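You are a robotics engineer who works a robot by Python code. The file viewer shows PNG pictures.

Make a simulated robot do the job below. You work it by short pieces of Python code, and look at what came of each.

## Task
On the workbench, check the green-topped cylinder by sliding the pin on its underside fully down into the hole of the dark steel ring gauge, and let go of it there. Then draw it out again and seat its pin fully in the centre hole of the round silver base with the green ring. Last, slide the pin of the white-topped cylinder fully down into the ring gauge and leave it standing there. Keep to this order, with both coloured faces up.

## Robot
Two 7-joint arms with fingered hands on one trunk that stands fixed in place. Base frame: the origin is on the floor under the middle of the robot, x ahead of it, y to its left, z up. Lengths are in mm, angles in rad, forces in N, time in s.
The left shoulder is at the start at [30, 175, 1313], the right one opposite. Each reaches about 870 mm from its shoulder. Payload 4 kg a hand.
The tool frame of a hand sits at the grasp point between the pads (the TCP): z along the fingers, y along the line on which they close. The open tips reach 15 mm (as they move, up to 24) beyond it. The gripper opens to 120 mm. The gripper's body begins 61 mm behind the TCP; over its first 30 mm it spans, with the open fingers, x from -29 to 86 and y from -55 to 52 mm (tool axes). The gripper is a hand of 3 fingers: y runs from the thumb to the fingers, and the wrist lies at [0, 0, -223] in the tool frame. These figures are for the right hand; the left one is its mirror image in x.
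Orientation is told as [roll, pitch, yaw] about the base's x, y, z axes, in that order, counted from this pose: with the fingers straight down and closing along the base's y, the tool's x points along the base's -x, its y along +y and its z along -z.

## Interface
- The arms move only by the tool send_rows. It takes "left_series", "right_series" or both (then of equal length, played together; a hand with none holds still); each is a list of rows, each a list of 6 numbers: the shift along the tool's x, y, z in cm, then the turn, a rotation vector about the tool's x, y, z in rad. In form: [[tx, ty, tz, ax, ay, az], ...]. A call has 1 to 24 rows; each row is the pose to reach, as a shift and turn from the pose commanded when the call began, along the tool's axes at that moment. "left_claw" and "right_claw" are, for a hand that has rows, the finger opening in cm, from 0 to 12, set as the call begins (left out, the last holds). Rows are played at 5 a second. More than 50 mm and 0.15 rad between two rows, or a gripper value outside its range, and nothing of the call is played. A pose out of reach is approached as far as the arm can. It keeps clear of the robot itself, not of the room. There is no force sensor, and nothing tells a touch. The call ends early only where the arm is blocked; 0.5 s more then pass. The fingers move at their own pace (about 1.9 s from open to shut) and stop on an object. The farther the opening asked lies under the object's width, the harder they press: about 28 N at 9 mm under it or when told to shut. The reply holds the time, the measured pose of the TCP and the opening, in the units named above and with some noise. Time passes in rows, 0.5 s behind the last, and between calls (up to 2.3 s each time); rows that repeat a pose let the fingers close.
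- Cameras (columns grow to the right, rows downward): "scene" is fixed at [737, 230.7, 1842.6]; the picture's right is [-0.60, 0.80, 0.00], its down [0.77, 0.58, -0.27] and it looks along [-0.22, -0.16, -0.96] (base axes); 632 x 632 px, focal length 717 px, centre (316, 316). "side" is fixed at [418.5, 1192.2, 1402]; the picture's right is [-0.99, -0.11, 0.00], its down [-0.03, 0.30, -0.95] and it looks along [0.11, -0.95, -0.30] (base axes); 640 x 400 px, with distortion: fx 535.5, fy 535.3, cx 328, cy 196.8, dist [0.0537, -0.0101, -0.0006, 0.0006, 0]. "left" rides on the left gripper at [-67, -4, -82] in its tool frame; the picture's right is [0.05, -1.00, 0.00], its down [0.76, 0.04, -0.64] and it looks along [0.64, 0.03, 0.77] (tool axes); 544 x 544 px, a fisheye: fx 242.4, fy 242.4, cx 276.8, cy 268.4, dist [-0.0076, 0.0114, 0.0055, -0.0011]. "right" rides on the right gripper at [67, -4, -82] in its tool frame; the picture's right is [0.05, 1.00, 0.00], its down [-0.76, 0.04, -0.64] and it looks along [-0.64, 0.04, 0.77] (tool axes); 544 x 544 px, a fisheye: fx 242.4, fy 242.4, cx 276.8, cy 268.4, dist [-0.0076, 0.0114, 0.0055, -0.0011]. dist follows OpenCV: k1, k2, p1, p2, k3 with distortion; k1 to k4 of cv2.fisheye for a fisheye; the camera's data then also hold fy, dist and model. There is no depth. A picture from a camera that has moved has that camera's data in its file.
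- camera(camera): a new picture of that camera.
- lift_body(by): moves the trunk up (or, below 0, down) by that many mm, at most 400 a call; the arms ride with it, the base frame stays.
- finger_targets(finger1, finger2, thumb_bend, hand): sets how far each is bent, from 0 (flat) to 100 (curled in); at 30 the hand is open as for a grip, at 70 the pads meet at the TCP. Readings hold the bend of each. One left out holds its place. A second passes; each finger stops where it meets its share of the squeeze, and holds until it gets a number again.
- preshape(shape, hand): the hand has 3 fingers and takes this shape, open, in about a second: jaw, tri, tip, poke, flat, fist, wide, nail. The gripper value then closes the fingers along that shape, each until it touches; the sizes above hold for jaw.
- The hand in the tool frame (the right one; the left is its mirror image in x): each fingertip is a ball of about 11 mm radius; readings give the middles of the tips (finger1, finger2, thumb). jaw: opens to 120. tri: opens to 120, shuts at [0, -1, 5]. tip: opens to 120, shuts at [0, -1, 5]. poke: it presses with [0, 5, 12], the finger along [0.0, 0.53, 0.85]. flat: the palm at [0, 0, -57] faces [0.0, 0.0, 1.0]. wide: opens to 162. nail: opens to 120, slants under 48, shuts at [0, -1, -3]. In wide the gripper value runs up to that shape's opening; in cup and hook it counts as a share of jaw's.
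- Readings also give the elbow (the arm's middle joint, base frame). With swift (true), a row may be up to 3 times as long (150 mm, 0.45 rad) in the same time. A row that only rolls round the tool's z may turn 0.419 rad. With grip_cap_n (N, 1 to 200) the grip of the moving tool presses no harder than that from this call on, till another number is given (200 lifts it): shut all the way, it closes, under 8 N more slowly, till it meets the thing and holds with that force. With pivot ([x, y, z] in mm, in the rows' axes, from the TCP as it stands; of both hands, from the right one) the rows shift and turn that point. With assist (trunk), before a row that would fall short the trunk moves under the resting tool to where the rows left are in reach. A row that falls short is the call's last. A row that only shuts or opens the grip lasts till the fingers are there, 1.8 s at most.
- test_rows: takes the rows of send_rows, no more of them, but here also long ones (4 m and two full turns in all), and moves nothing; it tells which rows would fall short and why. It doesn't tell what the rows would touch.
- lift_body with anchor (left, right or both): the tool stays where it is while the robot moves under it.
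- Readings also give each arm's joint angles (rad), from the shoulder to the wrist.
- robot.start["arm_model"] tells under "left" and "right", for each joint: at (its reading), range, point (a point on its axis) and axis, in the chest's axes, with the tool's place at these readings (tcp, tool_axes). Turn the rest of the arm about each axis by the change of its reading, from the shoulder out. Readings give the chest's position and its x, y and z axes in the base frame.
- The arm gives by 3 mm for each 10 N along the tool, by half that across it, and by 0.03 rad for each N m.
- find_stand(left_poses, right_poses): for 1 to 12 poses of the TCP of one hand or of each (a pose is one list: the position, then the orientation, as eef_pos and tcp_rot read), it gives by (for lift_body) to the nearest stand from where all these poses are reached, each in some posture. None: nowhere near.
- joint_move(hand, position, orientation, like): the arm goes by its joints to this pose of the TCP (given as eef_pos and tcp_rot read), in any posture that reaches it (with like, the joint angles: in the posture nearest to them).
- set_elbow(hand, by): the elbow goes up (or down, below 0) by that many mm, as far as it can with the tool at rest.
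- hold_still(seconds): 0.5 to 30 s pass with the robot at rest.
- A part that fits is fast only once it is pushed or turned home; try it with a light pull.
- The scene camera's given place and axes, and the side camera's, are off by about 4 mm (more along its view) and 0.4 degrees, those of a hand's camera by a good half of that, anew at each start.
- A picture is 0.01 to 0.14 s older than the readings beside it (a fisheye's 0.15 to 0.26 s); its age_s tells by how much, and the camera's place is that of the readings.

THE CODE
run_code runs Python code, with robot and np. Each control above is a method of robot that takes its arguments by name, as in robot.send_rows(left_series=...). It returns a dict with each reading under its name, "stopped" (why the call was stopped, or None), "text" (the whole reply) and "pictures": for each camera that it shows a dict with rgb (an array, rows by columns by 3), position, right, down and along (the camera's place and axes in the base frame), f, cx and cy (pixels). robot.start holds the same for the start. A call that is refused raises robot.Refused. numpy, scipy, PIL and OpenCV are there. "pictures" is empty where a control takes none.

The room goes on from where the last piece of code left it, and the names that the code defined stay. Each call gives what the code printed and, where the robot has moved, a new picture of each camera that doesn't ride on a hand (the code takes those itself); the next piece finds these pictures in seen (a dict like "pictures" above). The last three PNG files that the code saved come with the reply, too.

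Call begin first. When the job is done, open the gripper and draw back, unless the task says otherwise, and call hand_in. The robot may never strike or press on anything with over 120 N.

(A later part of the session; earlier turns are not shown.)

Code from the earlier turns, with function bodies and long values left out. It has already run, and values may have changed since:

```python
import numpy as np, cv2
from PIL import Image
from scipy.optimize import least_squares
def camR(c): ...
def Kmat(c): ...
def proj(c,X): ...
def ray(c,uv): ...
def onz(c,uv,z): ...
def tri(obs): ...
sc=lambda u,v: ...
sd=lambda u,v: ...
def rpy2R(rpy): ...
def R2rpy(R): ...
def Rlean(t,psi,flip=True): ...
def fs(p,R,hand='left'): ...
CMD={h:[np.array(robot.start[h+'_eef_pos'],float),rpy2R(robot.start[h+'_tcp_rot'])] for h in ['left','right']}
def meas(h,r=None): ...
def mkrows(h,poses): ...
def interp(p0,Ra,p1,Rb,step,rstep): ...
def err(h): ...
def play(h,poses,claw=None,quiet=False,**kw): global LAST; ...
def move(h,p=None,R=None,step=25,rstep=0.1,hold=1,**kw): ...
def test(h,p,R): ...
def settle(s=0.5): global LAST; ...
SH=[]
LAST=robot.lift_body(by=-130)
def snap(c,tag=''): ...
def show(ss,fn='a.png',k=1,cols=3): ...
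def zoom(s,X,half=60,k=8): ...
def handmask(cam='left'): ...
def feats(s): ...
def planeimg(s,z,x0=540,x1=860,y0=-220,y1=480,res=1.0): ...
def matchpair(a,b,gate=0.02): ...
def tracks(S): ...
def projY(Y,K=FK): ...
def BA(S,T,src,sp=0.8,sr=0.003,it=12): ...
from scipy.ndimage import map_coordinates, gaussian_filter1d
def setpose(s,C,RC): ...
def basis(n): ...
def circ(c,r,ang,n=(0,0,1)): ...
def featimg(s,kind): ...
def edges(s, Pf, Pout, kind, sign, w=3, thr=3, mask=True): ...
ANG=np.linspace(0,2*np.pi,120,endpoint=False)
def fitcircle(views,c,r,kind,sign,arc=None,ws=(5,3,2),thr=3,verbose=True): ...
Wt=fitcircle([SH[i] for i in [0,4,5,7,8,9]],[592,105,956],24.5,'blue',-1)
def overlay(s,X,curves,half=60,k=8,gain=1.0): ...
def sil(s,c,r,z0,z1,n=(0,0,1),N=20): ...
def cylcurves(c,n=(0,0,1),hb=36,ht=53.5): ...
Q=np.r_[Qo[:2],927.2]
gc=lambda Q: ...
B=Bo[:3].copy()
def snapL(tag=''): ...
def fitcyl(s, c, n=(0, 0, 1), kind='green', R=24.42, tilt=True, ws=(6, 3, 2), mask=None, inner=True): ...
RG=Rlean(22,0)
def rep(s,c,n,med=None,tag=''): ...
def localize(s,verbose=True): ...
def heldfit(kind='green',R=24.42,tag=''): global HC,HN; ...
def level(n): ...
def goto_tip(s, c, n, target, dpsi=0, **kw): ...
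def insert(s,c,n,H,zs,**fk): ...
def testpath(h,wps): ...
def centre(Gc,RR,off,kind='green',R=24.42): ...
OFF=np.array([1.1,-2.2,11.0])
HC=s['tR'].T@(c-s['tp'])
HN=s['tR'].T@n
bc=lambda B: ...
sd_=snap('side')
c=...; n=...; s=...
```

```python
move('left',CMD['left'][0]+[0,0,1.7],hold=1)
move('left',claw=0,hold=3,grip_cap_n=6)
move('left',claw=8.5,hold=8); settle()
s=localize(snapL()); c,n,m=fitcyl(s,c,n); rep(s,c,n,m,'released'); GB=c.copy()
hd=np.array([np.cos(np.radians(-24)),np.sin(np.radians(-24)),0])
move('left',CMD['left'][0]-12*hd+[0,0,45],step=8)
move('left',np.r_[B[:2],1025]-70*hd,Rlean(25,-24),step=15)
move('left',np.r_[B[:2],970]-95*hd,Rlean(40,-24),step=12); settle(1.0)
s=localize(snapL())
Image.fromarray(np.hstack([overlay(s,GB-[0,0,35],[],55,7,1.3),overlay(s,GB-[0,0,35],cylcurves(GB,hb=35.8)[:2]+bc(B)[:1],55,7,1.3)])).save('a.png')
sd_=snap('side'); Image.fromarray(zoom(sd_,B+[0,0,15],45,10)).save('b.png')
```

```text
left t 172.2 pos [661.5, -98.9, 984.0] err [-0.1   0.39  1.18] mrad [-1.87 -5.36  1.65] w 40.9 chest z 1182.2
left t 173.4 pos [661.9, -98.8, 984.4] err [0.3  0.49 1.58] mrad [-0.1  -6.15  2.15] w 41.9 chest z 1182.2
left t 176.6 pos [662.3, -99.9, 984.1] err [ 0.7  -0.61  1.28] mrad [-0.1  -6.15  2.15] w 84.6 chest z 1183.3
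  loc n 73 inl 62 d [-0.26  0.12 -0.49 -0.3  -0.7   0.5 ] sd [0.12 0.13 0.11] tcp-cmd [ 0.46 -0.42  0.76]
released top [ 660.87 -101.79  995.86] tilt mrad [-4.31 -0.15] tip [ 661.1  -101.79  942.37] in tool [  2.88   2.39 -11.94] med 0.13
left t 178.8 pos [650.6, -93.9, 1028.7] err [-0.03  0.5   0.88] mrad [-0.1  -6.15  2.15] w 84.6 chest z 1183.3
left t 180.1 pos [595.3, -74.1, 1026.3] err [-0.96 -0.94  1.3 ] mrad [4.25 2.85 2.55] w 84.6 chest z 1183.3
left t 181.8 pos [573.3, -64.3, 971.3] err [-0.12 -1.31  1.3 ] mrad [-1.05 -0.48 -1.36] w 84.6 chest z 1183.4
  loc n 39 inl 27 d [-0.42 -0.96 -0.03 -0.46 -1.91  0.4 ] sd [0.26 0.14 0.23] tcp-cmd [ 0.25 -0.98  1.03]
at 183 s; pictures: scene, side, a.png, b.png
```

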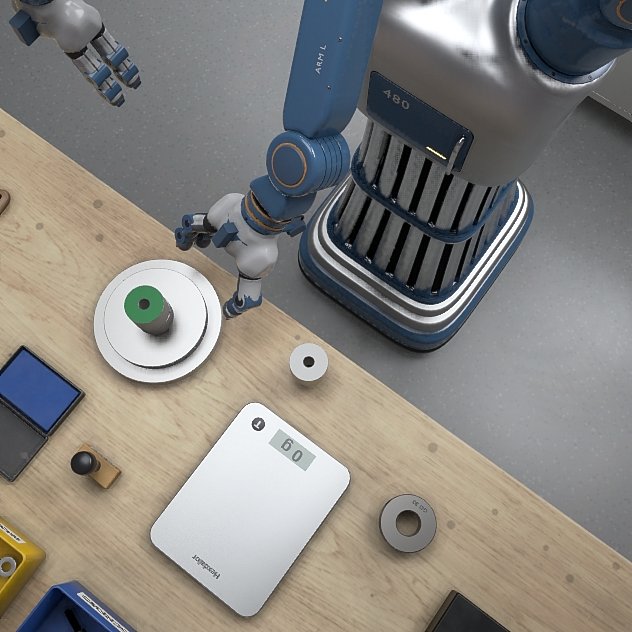

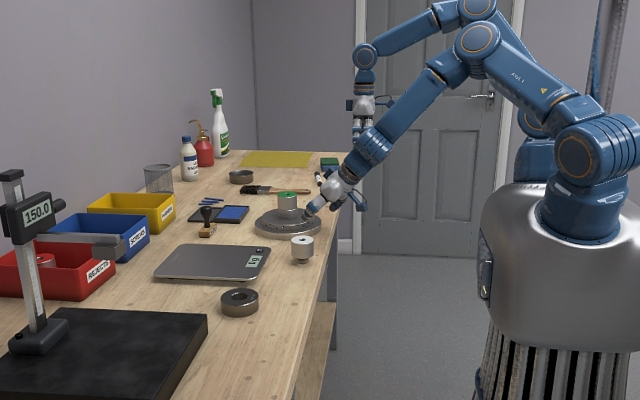

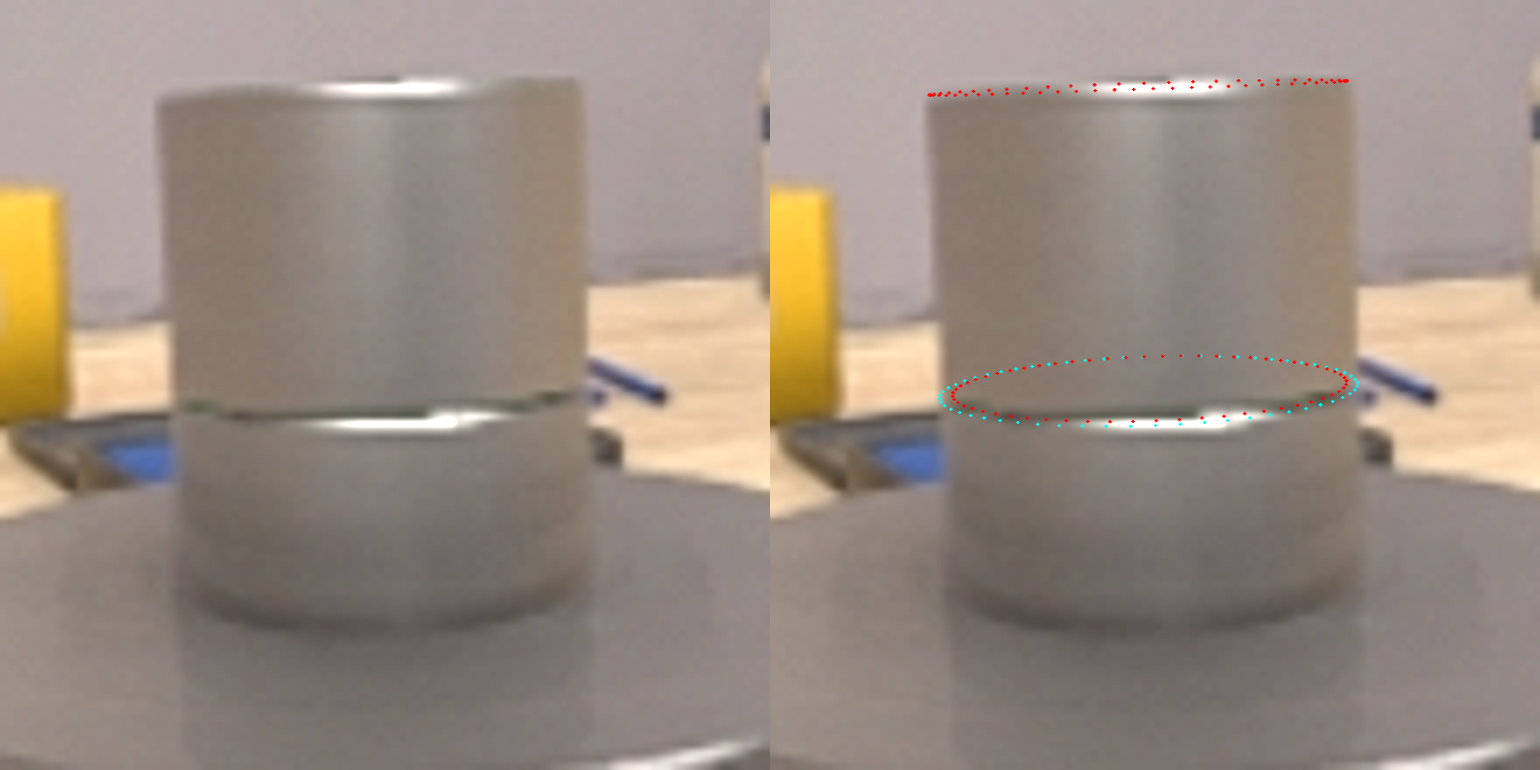

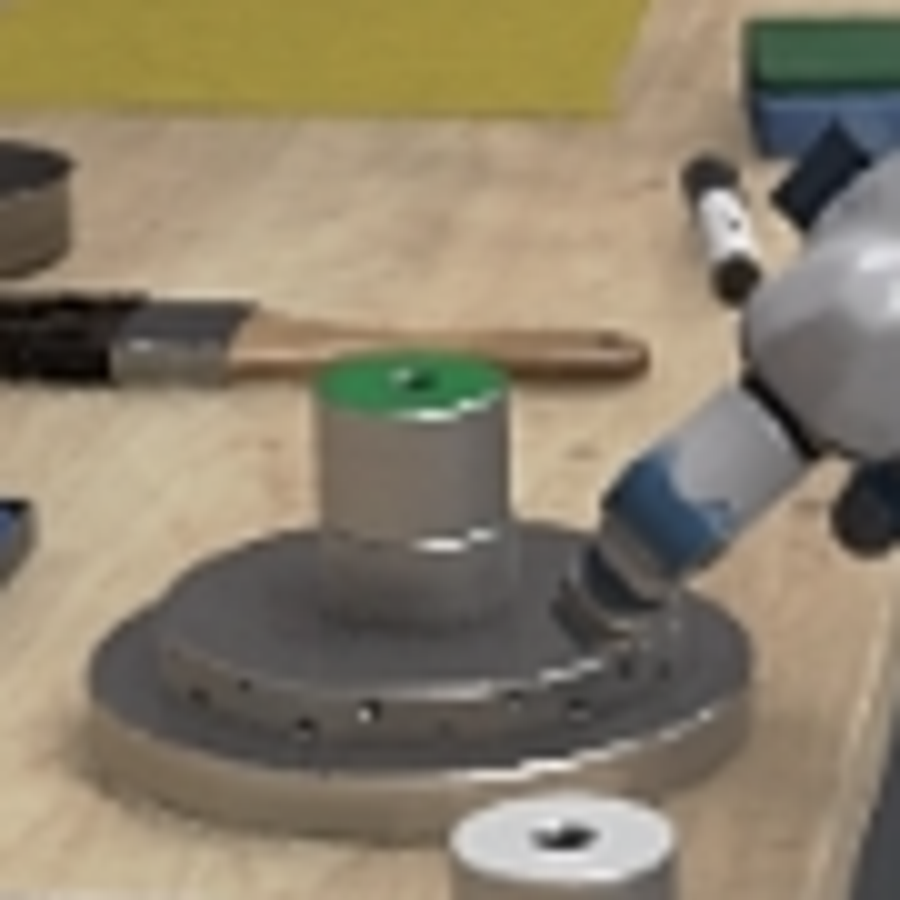

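```python
W=Wt[:3].copy(); R16=Rlean(17,0)
move('left',np.r_[B[:2],1020]-105*hd,Rlean(28,-20),step=15,hold=0)
move('left',[570,100,1015],R16,step=20,rstep=0.06,hold=0)
move('left',W-OFF+[0,0,45],R16,step=12); settle()
s=localize(snapL()); c,n,m=fitcyl(s,W,kind='blue',R=24.61,inner=False); rep(s,c,n,m,'above')
move('left',CMD['left'][0]+(W-OFF)-s['tp'],step=7); settle()
s=localize(snapL())
for kind,R_ in [('blue',24.61),('gray',24.61)]:
    c,n,m=fitcyl(s,W,kind=kind,R=R_,inner=False,ws=(3,2)); rep(s,c,n,m,kind)
print(W,'W-tcp',W-s['tp'])
Image.fromarray(overlay(s,W-[0,0,20],cylcurves(W,hb=35),100,6,1.0)).save('a.png')
```

```text
left t 184.1 pos [565.1, -58.4, 1022.2] err [0.82 0.53 2.2 ] mrad [ 2.44  4.1  -1.06] w 84.6 chest z 1183.8
left t 186.1 pos [570.2, 99.3, 1015.8] err [ 0.2 -0.7  0.8] mrad [5.74 2.71 3.34] w 84.6 chest z 1183.8
left t 187.2 pos [592.0, 104.9, 990.2] err [1.85 0.36 0.37] mrad [3.83 2.71 0.76] w 84.6 chest z 1183.8
  loc n 91 inl 80 d [-0.62 -0.09 -1.6   1.74  0.72 -0.87] sd [0.08 0.09 0.08] tcp-cmd [0.33 0.89 0.43]
above top [591.88 102.29 954.98] tilt mrad [-20.91   0.14] tip [593.   102.28 901.49] in tool [-8.95  3.22 34.15] med 0.14
left t 189.5 pos [590.3, 103.7, 944.9] err [0.48 0.06 0.5 ] mrad [1.91 2.71 2.17] w 84.6 chest z 1183.8
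  loc n 96 inl 75 d [-0.53 -0.03 -0.06  2.08  0.26 -0.59] sd [0.08 0.09 0.08] tcp-cmd [ 0.08 -0.01  0.92]
blue top [592.29 102.61 954.93] tilt mrad [-19.3  -23.78] tip [593.33 103.88 901.46] in tool [ 5.1   1.01 -8.5 ] med 0.34
gray top [591.71 102.48 955.47] tilt mrad [-7.59 -5.02] tip [592.11 102.75 901.98] in tool [ 4.69  1.14 -9.19] med 0.14
[591.25 102.34 955.83] W-tcp [ 1.35 -1.3  10.51]
at 190 s; pictures: scene, side, a.png
```

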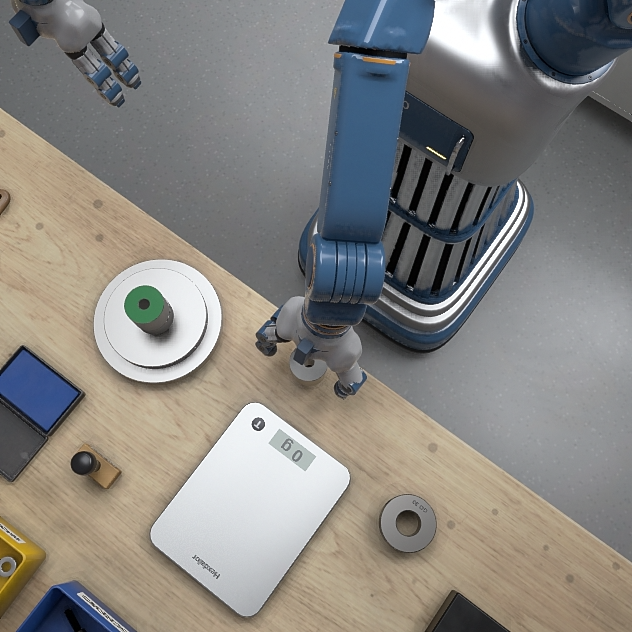

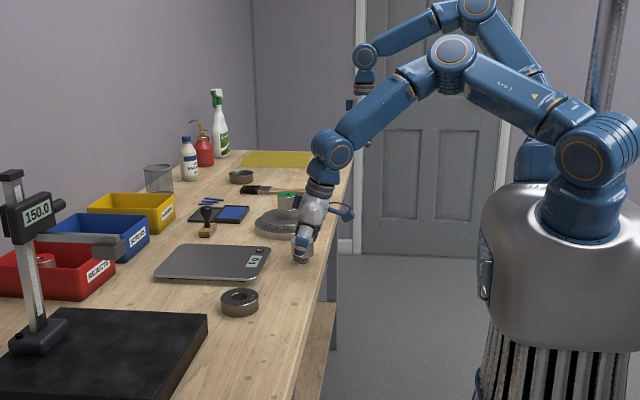

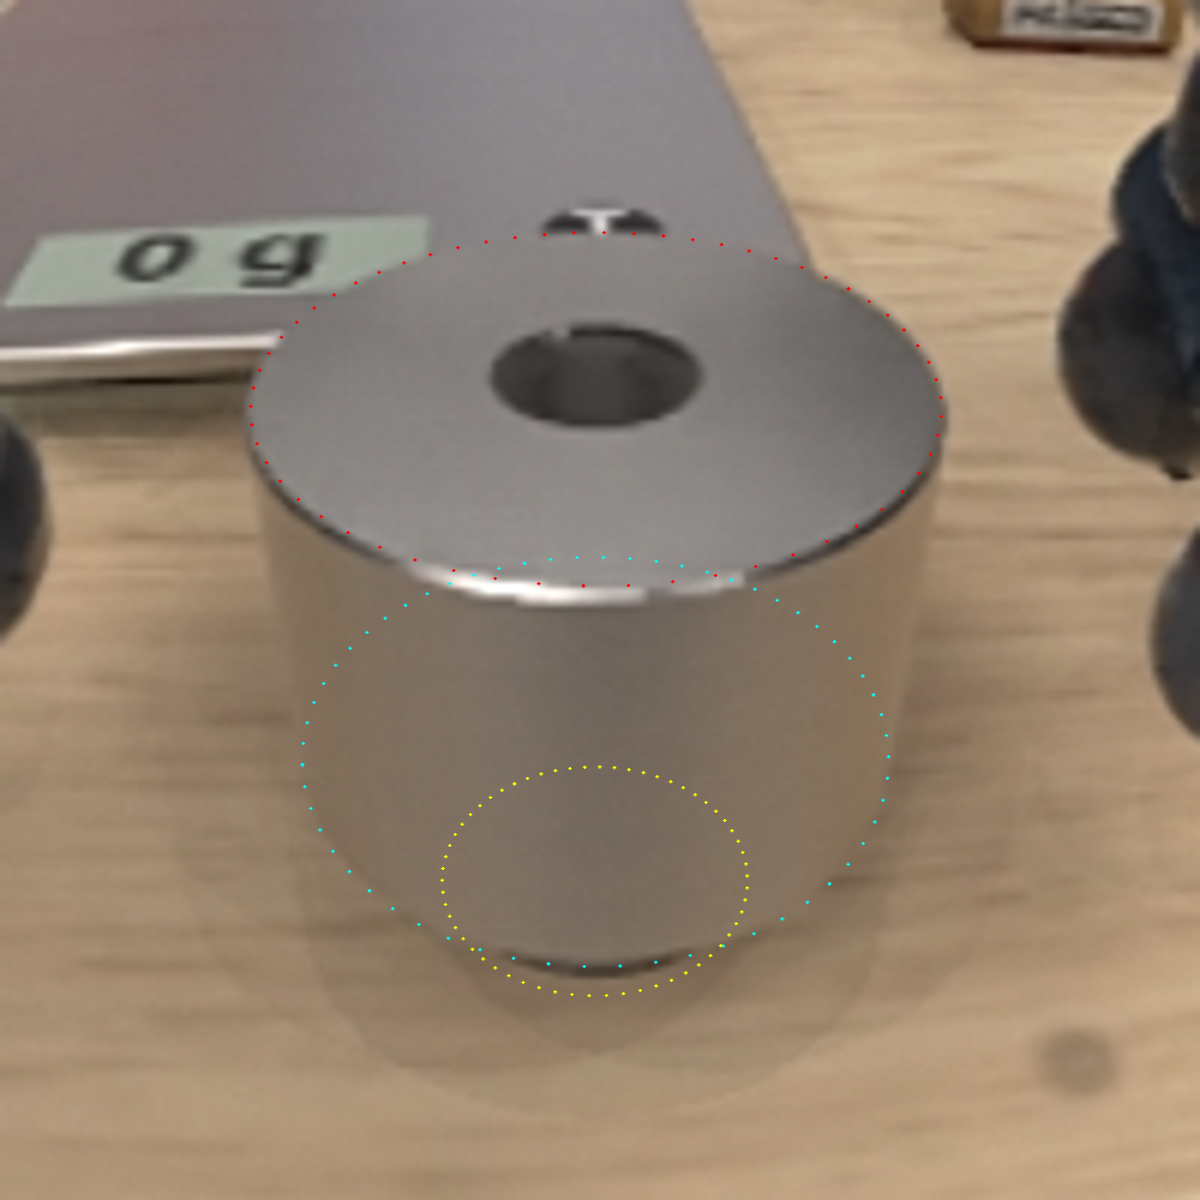

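```python
def edges_first(s,Pf,Pout,w,thr=4):
    u=proj(s,Pf); tg=np.gradient(u,axis=0); nn=np.c_[tg[:,1],-tg[:,0]]; nn/=np.linalg.norm(nn,axis=1)[:,None]+1e-12
    nn*=np.sign(((proj(s,Pout)-u)*nn).sum(1))[:,None]
    ts=np.arange(-w-1,w+1.01,0.125); im=s['rgb'].astype(float); g=0
    tt=np.c_[-nn[:,1],nn[:,0]]
    for ch in range(3):
        pr=0
        for o in(-0.7,0,0.7):
            pts=(u+o*tt)[:,None]+ts[None,:,None]*nn[:,None]
            pr=pr+map_coordinates(im[...,ch],[pts[...,1],pts[...,0]],order=3,mode='nearest')/3
        g=g+(gaussian_filter1d(pr,3,axis=1,order=1,mode='nearest')*8)**2
    g=np.sqrt(g/3); e=u.copy(); ok=np.zeros(len(u),bool)
    for i in range(len(u)):
        k=[j for j in range(8,len(ts)-8) if g[i,j]>g[i,j-1] and g[i,j]>=g[i,j+1] and g[i,j]>max(thr,0.4*g[i,8:-8].max())]
        if k: e[i]=u[i]+ts[k[0]]*nn[i]; ok[i]=True
    return e,nn,ok
RW=[24.5,7.55]
def fitwhite(s,c,n=(0,0,1),ws=(5,3,2,2),dbg=False):
    x=np.r_[c,n[0]/n[2]*100,n[1]/n[2]*100].astype(float)
    N=lambda x:np.array([x[3]/100,x[4]/100,1])/np.linalg.norm([x[3]/100,x[4]/100,1])
    for w in ws:
        D=[]
        for r,sg in [(RW[0],1),(RW[1],-1)]:
            e,nn,ok=edges_first(s,circ(x[:3],r,ANG,N(x)),circ(x[:3],r+.5*sg,ANG,N(x)),w)
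            if r<10: ok[1::3]=False; ok[2::3]=False
            D.append((r,e[ok],nn[ok],ANG[ok]))
        f=lambda x:np.concatenate([((proj(s,circ(x[:3],r,a,N(x)))-e)*nn).sum(1) for r,e,nn,a in D])
        o=least_squares(f,x,loss='cauchy',f_scale=0.3); x=o.x
    if dbg: print([len(d[3]) for d in D])
    return x[:3],N(x),np.median(abs(o.fun))
for ss_ in [SH[-2],SH[-1],SH[8],SH[9]]:
    c,n,m=fitwhite(ss_,W,dbg=True); rep(ss_,c,n,m,'white')
# cross-check on green pictures of the same grip
for ss_ in [q for q in SH if q['tag'] in('930','964','up75')]:
    c0,n0,m=fitcyl(ss_,ss_['tp']+ss_['tR']@np.array([3.5,2.5,-10.5])); c,n,m=fitwhite(ss_,c0,n0); print(c-c0,(n-n0)*1000)
```

```text
[120, 40]
white top [591.46 102.31 955.59] tilt mrad [-12.09   0.6 ] tip [592.11 102.28 902.09] in tool [-9.17  3.19 33.44] med 0.13
[104, 40]
white top [590.74 102.41 956.1 ] tilt mrad [0.34 0.44] tip [590.72 102.38 902.6 ] in tool [  3.95   1.21 -10.07] med 0.13
[120, 40]
white top [591.29 102.32 955.8 ] tilt mrad [-3.03  0.22] tip [591.45 102.31 902.3 ] in tool [-0.44  2.46 55.38] med 0.23
[120, 40]
white top [591.19 102.32 956.02] tilt mrad [-13.53   3.62] tip [591.92 102.13 902.52] in tool [-42.25 -37.6   67.05] med 0.12
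[ 0.21 -0.   -0.01] [-2.53 -0.98  0.01]
[ 0.33 -0.   -0.1 ] [-3.65 -3.3  -0.16]
[ 0.44 -0.27 -0.31] [-3.42  2.47 -0.01]
at 190 s; pictures: none, as the robot has not moved
```

```python
def heldfit(tag='',**k):
    global HC,HN
    s=localize(snapL(tag)); c,n,m=fitwhite(s,s['tp']+s['tR']@HC,s['tR']@HN); rep(s,c,n,m,tag)
    HC=s['tR'].T@(c-s['tp']); HN=s['tR'].T@n
    return s,c,n
move('left',CMD['left'][0]+[0.1,0.9,-0.5],claw=5.8,hold=3); settle()
s=localize(snapL()); print('W-tcp',W-s['tp']); HC=s['tR'].T@(W-s['tp']); HN=s['tR'].T@np.array([0,0,1.])
move('left',claw=0,hold=8,grip_cap_n=6); settle(); s,c,n=heldfit(tag='soft')
move('left',claw=0,hold=4,grip_cap_n=22); settle(); s,c,n=heldfit(tag='firm')
move('left',CMD['left'][0]+[0,0,8],step=2); settle(); s,c,n=heldfit(tag='up8')
move('left',CMD['left'][0]+[0,0,42],step=8); settle(1.0); s,c,n=heldfit(tag='up50')
print('axis in tool',HN,np.degrees(np.arccos(-HN[2])),'tips under top',(np.array(LAST['left_fingertips'])-HC)@HN)
Image.fromarray(overlay(s,c-[0,0,20],cylcurves(c,n,hb=35),100,6,1.0)).save('a.png')
```

```text
left t 191.3 pos [590.2, 103.7, 946.3] err [ 0.28 -0.84  2.4 ] mrad [1.91 2.71 2.17] w 59.3 chest z 1183.8
  loc n 104 inl 89 d [-0.57  0.68 -1.47  2.07  0.37 -0.65] sd [0.07 0.07 0.06] tcp-cmd [-0.17 -0.21  1.11]
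W-tcp [ 1.5  -2.   10.81]
left t 194.3 pos [590.3, 103.8, 946.0] err [ 0.38 -0.74  2.1 ] mrad [1.91 2.71 2.17] w 41.9 chest z 1183.8
  loc n 85 inl 69 d [-0.56  0.59 -1.4   1.92  0.09 -0.68] sd [0.08 0.09 0.08] tcp-cmd [-0.06 -0.17  0.86]
soft top [590.59 102.17 956.3 ] tilt mrad [ 0.16 -5.33] tip [590.58 102.45 902.8 ] in tool [  4.06   2.18 -10.83] med 0.13
left t 195.9 pos [590.3, 103.6, 945.8] err [ 0.38 -0.94  1.9 ] mrad [1.91 2.71 2.17] w 41.4 chest z 1183.8
  loc n 101 inl 85 d [-0.49  0.64 -1.48  1.64  0.04 -0.56] sd [0.06 0.07 0.06] tcp-cmd [-0.01 -0.21  0.57]
firm top [590.24 101.47 956.44] tilt mrad [-17.74 -12.14] tip [591.19 102.12 902.95] in tool [  3.8    2.83 -11.36] med 0.13
left t 197.6 pos [590.4, 105.2, 953.7] err [0.48 0.66 1.8 ] mrad [ 1.91 -1.29  3.18] w 41.4 chest z 1183.8
  loc n 98 inl 78 d [-0.15  0.16 -0.1  -0.79  0.36  0.84] sd [0.07 0.08 0.08] tcp-cmd [0.28 0.68 1.43]
up8 top [590.47 102.41 965.31] tilt mrad [-20.54 -12.16] tip [591.57 103.07 911.82] in tool [  3.75   2.77 -11.39] med 0.13
left t 199.7 pos [590.6, 104.0, 995.8] err [ 0.68 -0.54  1.9 ] mrad [ 1.91 -0.29  2.18] w 41.4 chest z 1183.8
  loc n 99 inl 86 d [-0.46  0.43 -0.7   1.63  1.05 -1.23] sd [0.08 0.09 0.08] tcp-cmd [ 0.31 -0.23  0.84]
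up50 top [ 590.58  101.52 1006.72] tilt mrad [-23.09 -10.58] tip [591.82 102.09 953.23] in tool [  3.83   2.76 -11.36] med 0.13
axis in tool [ 0.27  0.01 -0.96] 15.621042747691824 tips under top [-20.45 -10.88 -15.05]
at 201 s; pictures: scene, side, a.png
```

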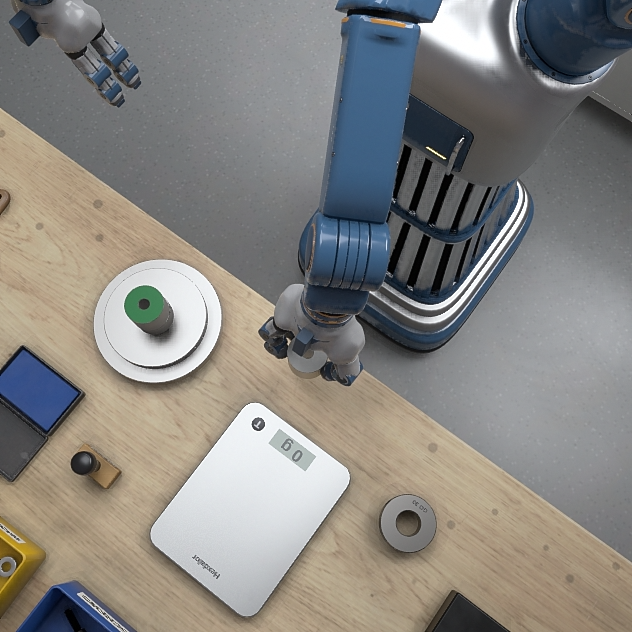

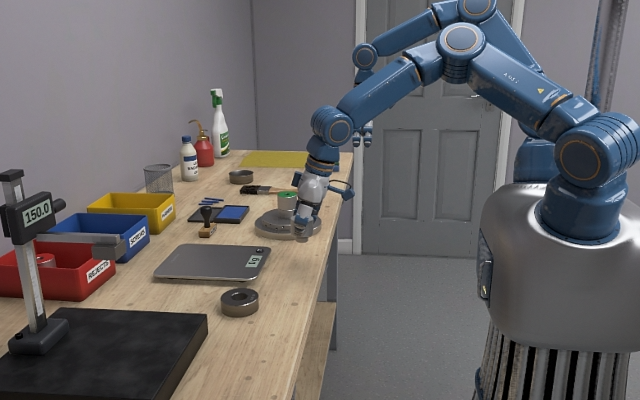

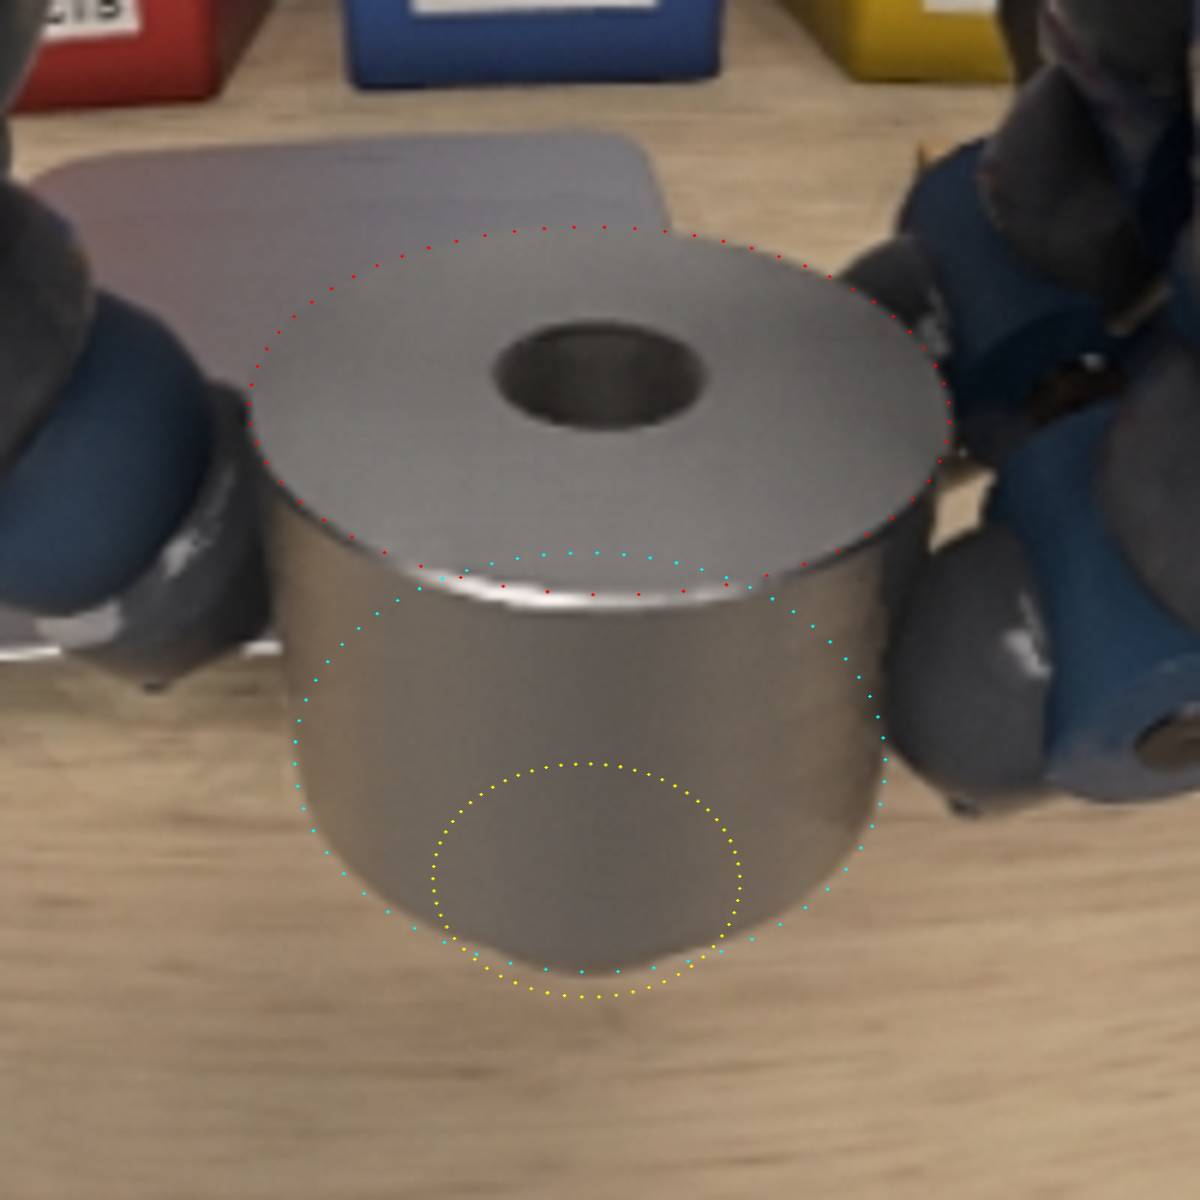

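```python
goto_tip(s,c,n,[640,290,953],dpsi=8,step=15,rstep=0.03); settle(); s,c,n=heldfit(tag='mid')
goto_tip(s,c,n,[Q[0],Q[1],941],step=8); settle(); s,c,n=heldfit(tag='941')
goto_tip(s,c,n,[Q[0],Q[1],931],step=3); settle(); s,c,n=heldfit(tag='931')
print(Q,LAST['left_joint angles'])
Image.fromarray(overlay(s,c-[0,0,35],cylcurves(c,n,hb=35)+gc(Q)[:2],120,5,1.3)).save('a.png')
sd_=snap('side'); Image.fromarray(zoom(sd_,Q+[0,0,15],45,10)).save('b.png')
```

```text
left t 203.8 pos [637.7, 293.2, 996.0] err [-0.99  0.42  2.33] mrad [ 4.56 -4.8  -1.04] w 41.4 chest z 1183.8
  loc n 123 inl 101 d [ 0.95 -0.45 -0.05  0.27  0.32  0.22] sd [0.1  0.1  0.09] tcp-cmd [-0.12 -0.06  2.11]
mid top [ 639.45  290.12 1007.77] tilt mrad [-8.75 -1.17] tip [639.92 290.19 954.28] in tool [  3.8    2.77 -11.37] med 0.13
left t 206.3 pos [675.8, 320.7, 981.7] err [ 0.09 -0.97  1.3 ] mrad [-0.59 -3.35  1.61] w 41.4 chest z 1183.8
  loc n 77 inl 61 d [ 0.03  1.15 -0.55 -0.2  -0.07 -0.77] sd [0.1  0.1  0.11] tcp-cmd [0.3  0.2  0.73]
941 top [677.06 319.39 993.13] tilt mrad [-0.67  4.04] tip [677.1  319.17 939.63] in tool [  3.84   2.73 -11.37] med 0.13
left t 207.7 pos [674.6, 321.9, 973.9] err [-0.62  0.55  2.12] mrad [ 2.31  2.02 -1.3 ] w 41.4 chest z 1183.8
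  loc n 77 inl 61 d [ 0.32 -0.6  -0.29  0.58  0.32  0.46] sd [0.1  0.1  0.14] tcp-cmd [-0.16 -0.08  2.18]
931 top [676.18 318.68 985.95] tilt mrad [ 4.9  -3.77] tip [675.92 318.89 932.45] in tool [  3.85   2.74 -11.37] med 0.13
[676.58 319.02 927.2 ] [-0.213, 1.323, -1.253, 0.939, -2.105, -1.03, 1.044]
at 208 s; pictures: scene, side, a.png, b.png
```

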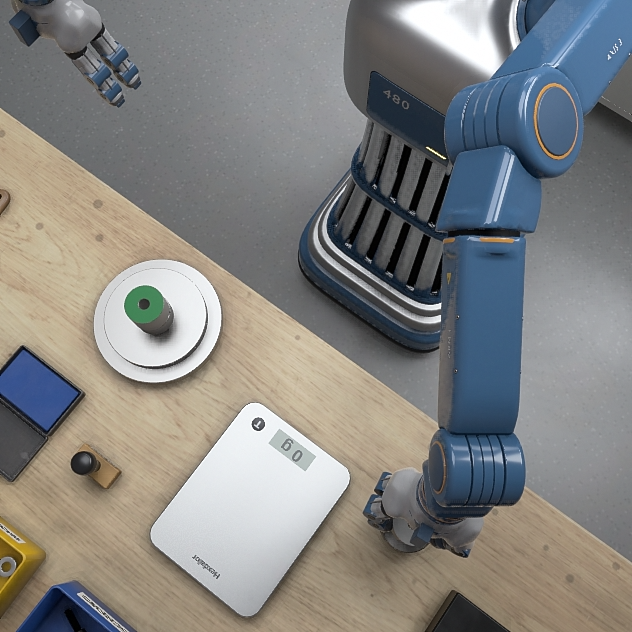

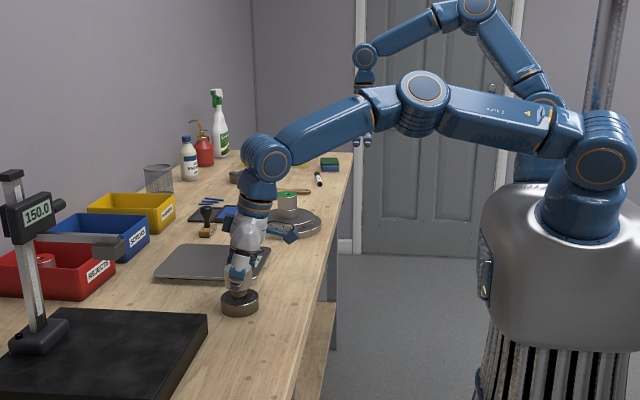

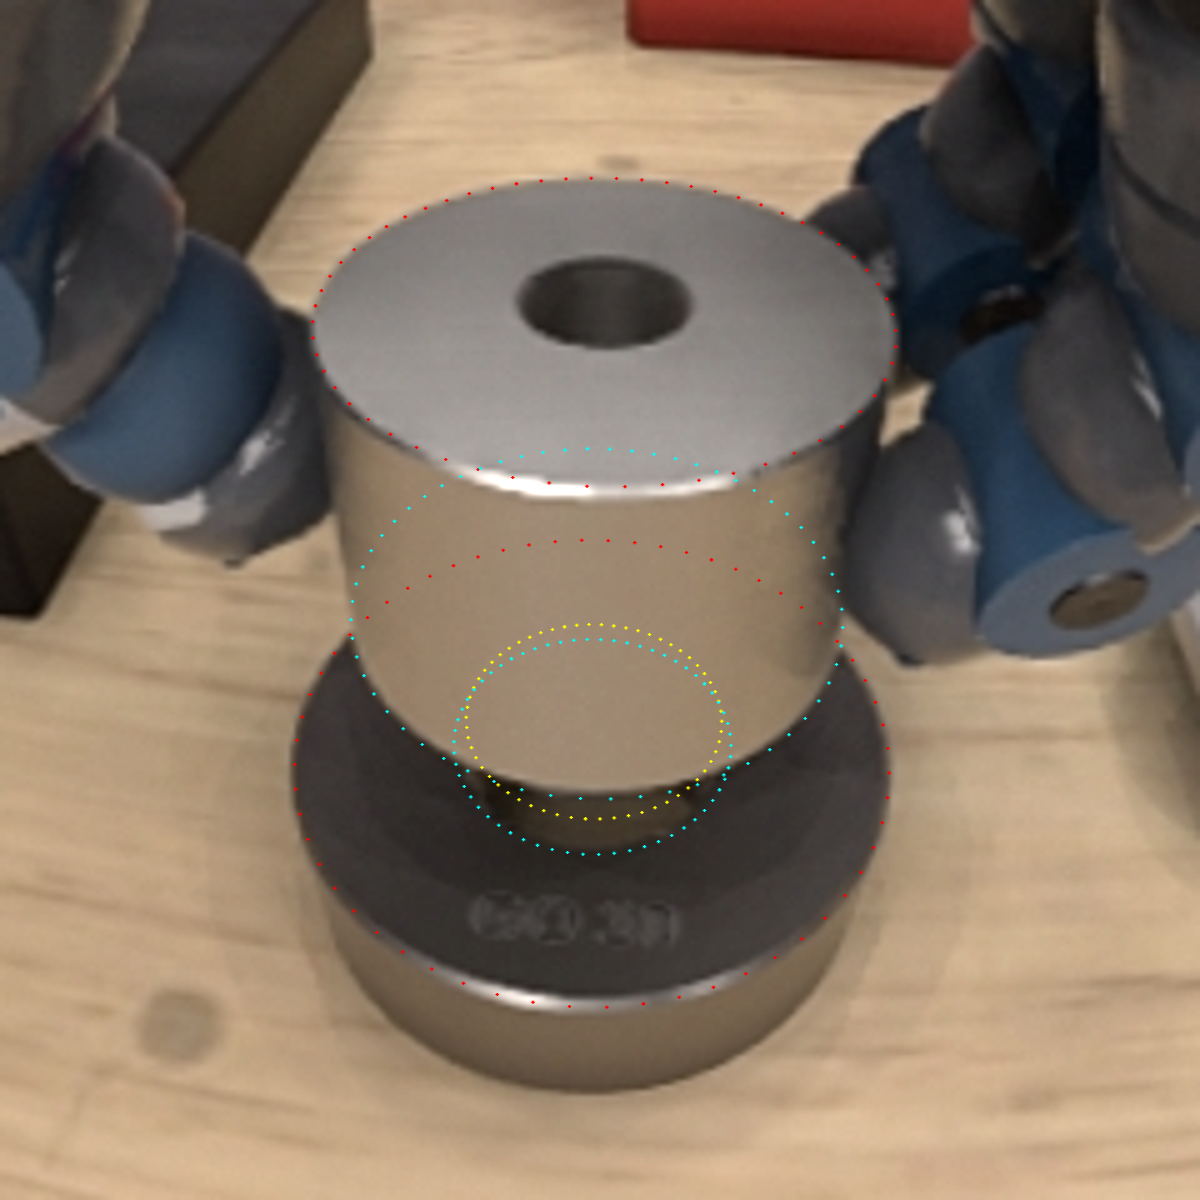

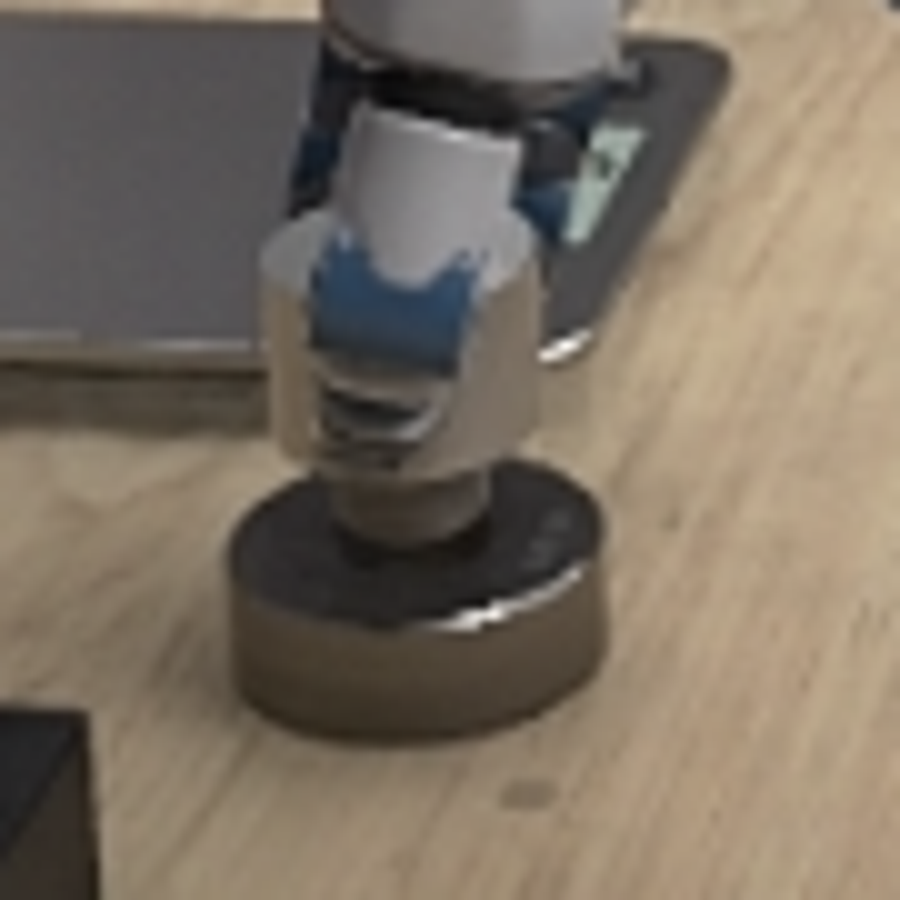

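```python
s,c,n=insert(s,c,n,Q+[0.2,0,0],[926,921,915,911.5])
if (c-53.5*n)[2]<913:
    for dz in [-1.5,-1.5,-1.2,-1.0,-1.0]:
        move('left',CMD['left'][0]+[0,0,dz],step=0.75); settle(); s,c,n=heldfit(tag='dz')
        if s['tp'][2]-s['cp'][2]>3: break
Image.fromarray(overlay(s,c-[0,0,35],cylcurves(c,n,hb=35)[:2]+gc(Q)[:1],120,5,1.3)).save('a.png')
sd_=snap('side'); Image.fromarray(zoom(sd_,Q+[0,0,15],45,10)).save('b.png')
```

```text
left t 209.5 pos [674.8, 322.3, 966.8] err [-0.91  0.85  1.47] mrad [ 4.22  2.29 -0.78] w 41.4 chest z 1183.8
  loc n 70 inl 55 d [-0.24  1.56  0.29 -0.13 -1.41 -0.48] sd [0.11 0.1  0.12] tcp-cmd [-0.57  0.36  1.65]
z926.0 top [676.22 319.26 978.97] tilt mrad [ 5.17 -3.99] tip [675.94 319.47 925.47] in tool [  3.81   2.72 -11.38] med 0.13
left t 211.1 pos [676.1, 321.6, 963.1] err [-0.08  0.39  2.24] mrad [ 2.31  2.02 -1.3 ] w 41.4 chest z 1183.8
  loc n 67 inl 54 d [ 0.07 -0.78 -0.17  0.75  0.34  0.25] sd [0.1  0.1  0.11] tcp-cmd [-0.06 -0.32  2.24]
z921.0 top [677.22 318.33 975.07] tilt mrad [ 3.51 -4.46] tip [677.04 318.57 921.57] in tool [  3.83   2.72 -11.36] med 0.13
left t 213.2 pos [675.7, 321.6, 955.1] err [-0.31  0.1   0.81] mrad [ 2.31  2.02 -1.3 ] w 41.4 chest z 1183.8
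  loc n 61 inl 49 d [ 0.22 -0.37  0.63  0.64  0.33  0.24] sd [0.1  0.09 0.1 ] tcp-cmd [ 0.05 -0.21  1.69]
z915.0 top [677.07 318.73 967.94] tilt mrad [ 3.08 -4.74] tip [676.9  318.99 914.45] in tool [  3.73   2.7  -11.37] med 0.13
left t 214.4 pos [675.7, 322.4, 952.8] err [-0.22  0.85  1.46] mrad [ 2.31  2.02 -1.3 ] w 41.4 chest z 1183.8
  loc n 61 inl 48 d [-0.07 -0.84  0.33  0.2   0.7   0.2 ] sd [0.1  0.09 0.12] tcp-cmd [-0.27 -0.17  1.9 ]
z911.5 top [676.71 318.83 965.17] tilt mrad [ 2.03 -5.34] tip [676.6  319.11 911.67] in tool [  3.77   2.71 -11.33] med 0.13
left t 215.6 pos [675.4, 322.5, 952.5] err [-0.52  0.95  2.66] mrad [ 2.31  2.02 -1.3 ] w 41.4 chest z 1183.8
  loc n 59 inl 52 d [ 0.11 -0.59 -1.14 -0.05  0.68  0.53] sd [0.1  0.09 0.14] tcp-cmd [-0.4   0.18  1.62]
dz top [676.57 319.21 963.38] tilt mrad [ 0.77 -3.6 ] tip [676.53 319.4  909.88] in tool [  3.77   2.68 -11.32] med 0.13
left t 216.8 pos [676.7, 320.2, 951.3] err [ 0.78 -1.35  2.96] mrad [ 4.22  2.29 -0.78] w 40.8 chest z 1183.8
  loc n 61 inl 49 d [-0.56  1.35  0.12  0.85 -0.11 -0.69] sd [0.1  0.09 0.13] tcp-cmd [0.17 0.02 3.05]
dz top [677.01 319.77 963.41] tilt mrad [3.31 8.2 ] tip [676.84 319.33 909.92] in tool [  3.78   1.92 -11.43] med 0.13
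at 217 s; pictures: scene, side, a.png, b.png
```

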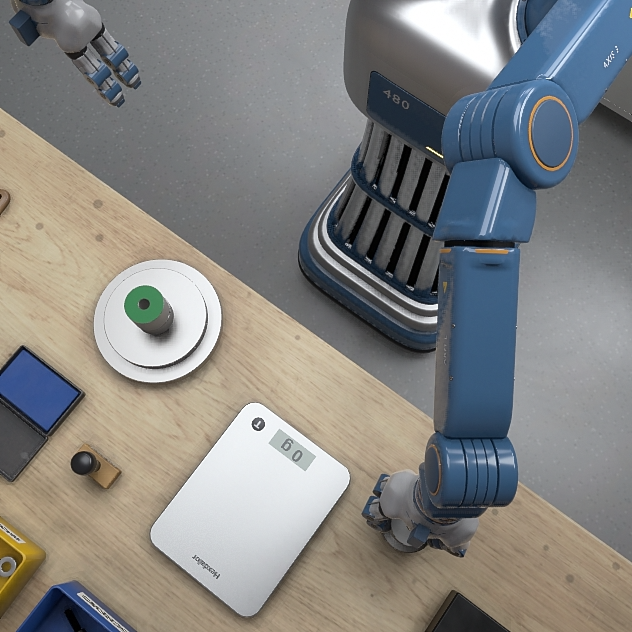

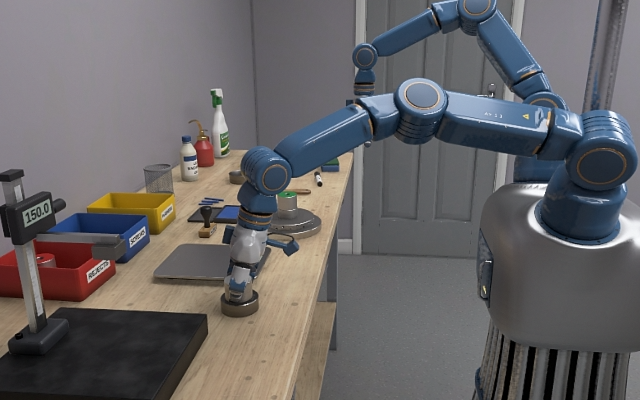

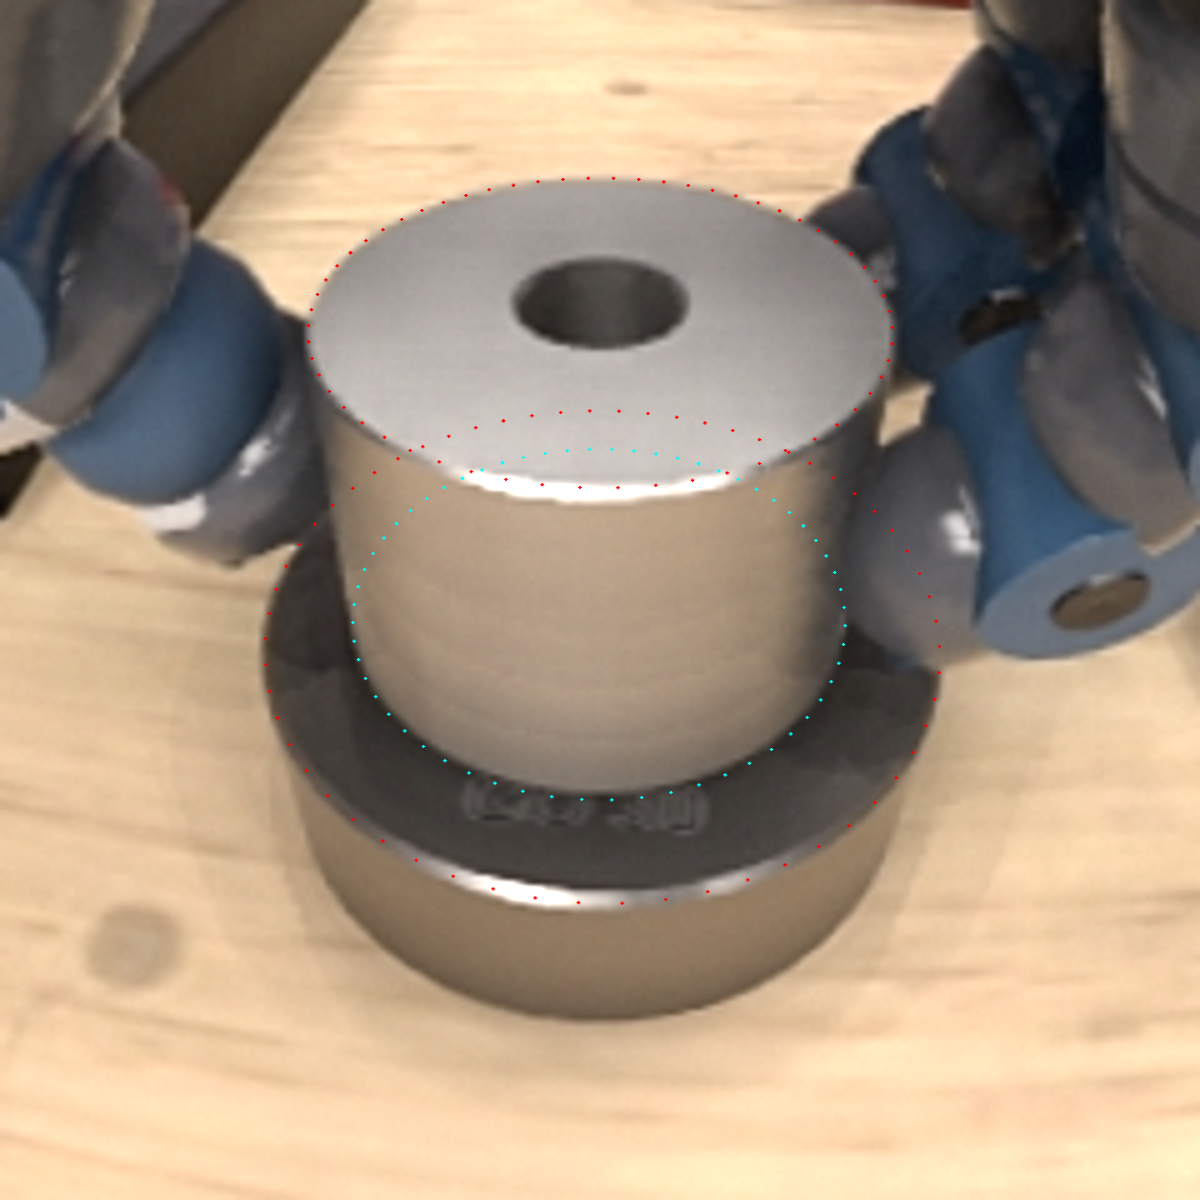

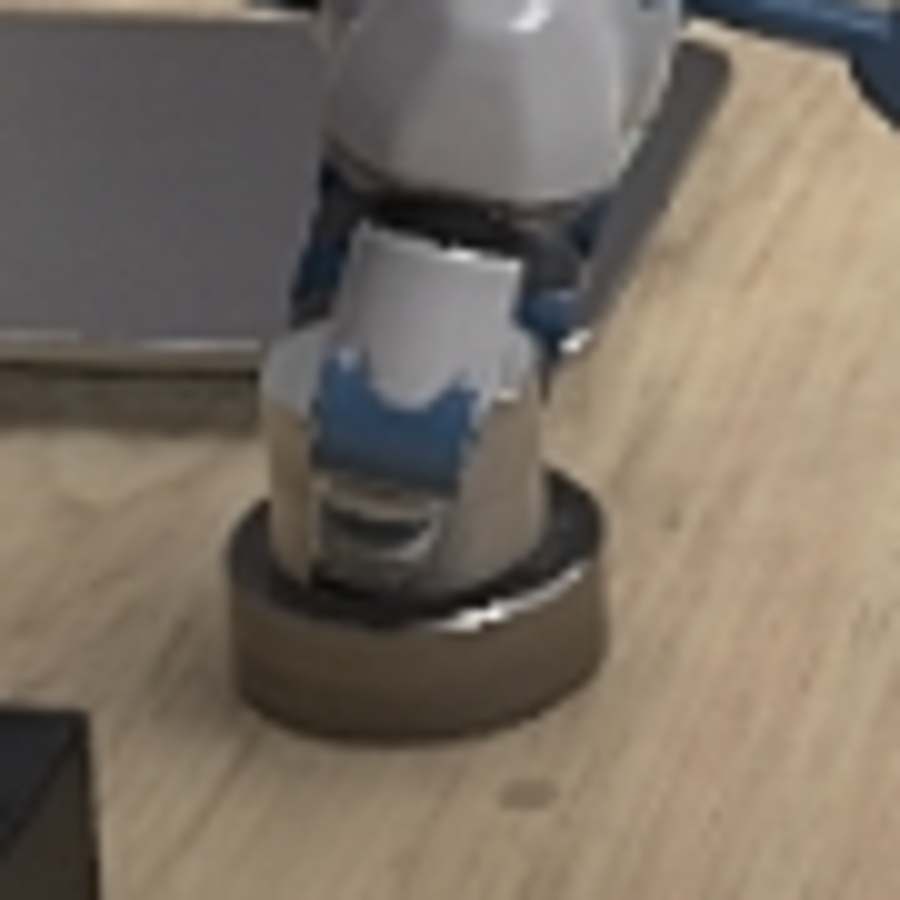

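```python
move('left',CMD['left'][0]+[0,0,1.2],hold=1)
move('left',claw=0,hold=3,grip_cap_n=6)
move('left',claw=8.5,hold=8); settle()
s=localize(snapL()); c,n,m=fitwhite(s,c,n); rep(s,c,n,m,'released'); WQ=c.copy()
move('left',CMD['left'][0]+[-10,-1,50],step=8)
move('left',[590,319,1000],RG,step=20)
move('left',[575,319,950],Rlean(35,0),step=15); settle(1.0)
s=localize(snapL())
Image.fromarray(np.hstack([overlay(s,WQ-[0,0,30],[],55,7,1.3),overlay(s,WQ-[0,0,30],cylcurves(WQ,hb=35.8)[:2]+gc(Q)[:1],55,7,1.3)])).save('a.png')
sd_=snap('side'); Image.fromarray(zoom(sd_,Q+[0,0,15],45,10)).save('b.png')
```

```text
left t 217.8 pos [676.2, 319.9, 951.3] err [ 0.28 -1.65  1.76] mrad [ 5.99  3.55 -0.26] w 40.8 chest z 1183.8
left t 219.1 pos [674.9, 322.2, 951.6] err [-1.02  0.65  2.06] mrad [ 4.08  3.28 -0.78] w 41.6 chest z 1183.8
left t 222.2 pos [675.4, 322.2, 951.1] err [-0.52  0.65  1.56] mrad [ 2.58  0.04 -2.3 ] w 84.9 chest z 1183.8
  loc n 51 inl 40 d [ 0.48 -0.93  0.8  -0.67 -0.68 -0.06] sd [0.1  0.1  0.15] tcp-cmd [-0.09 -0.21  2.3 ]
released top [677.03 319.58 963.24] tilt mrad [-1.89  2.38] tip [677.13 319.45 909.74] in tool [  3.89   1.95 -10.74] med 0.13
left t 224.8 pos [667.1, 320.4, 1002.7] err [ 1.18 -0.15  3.16] mrad [ 3.54  0.18 -2.03] w 84.9 chest z 1183.8
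left t 226.1 pos [590.3, 317.7, 1001.6] err [ 0.3 -1.3  1.6] mrad [4.64 1.97 1.46] w 84.9 chest z 1182.9
left t 227.2 pos [575.2, 320.6, 949.9] err [ 0.2  1.6 -0.1] mrad [ 4.1  -0.13  4.46] w 84.9 chest z 1182.9
  loc n 70 inl 50 d [ 1.02 -0.34  0.34 -1.15  0.42  1.95] sd [0.1  0.11 0.09] tcp-cmd [1.28 1.32 0.42]
at 228 s; pictures: scene, side, a.png, b.png
```

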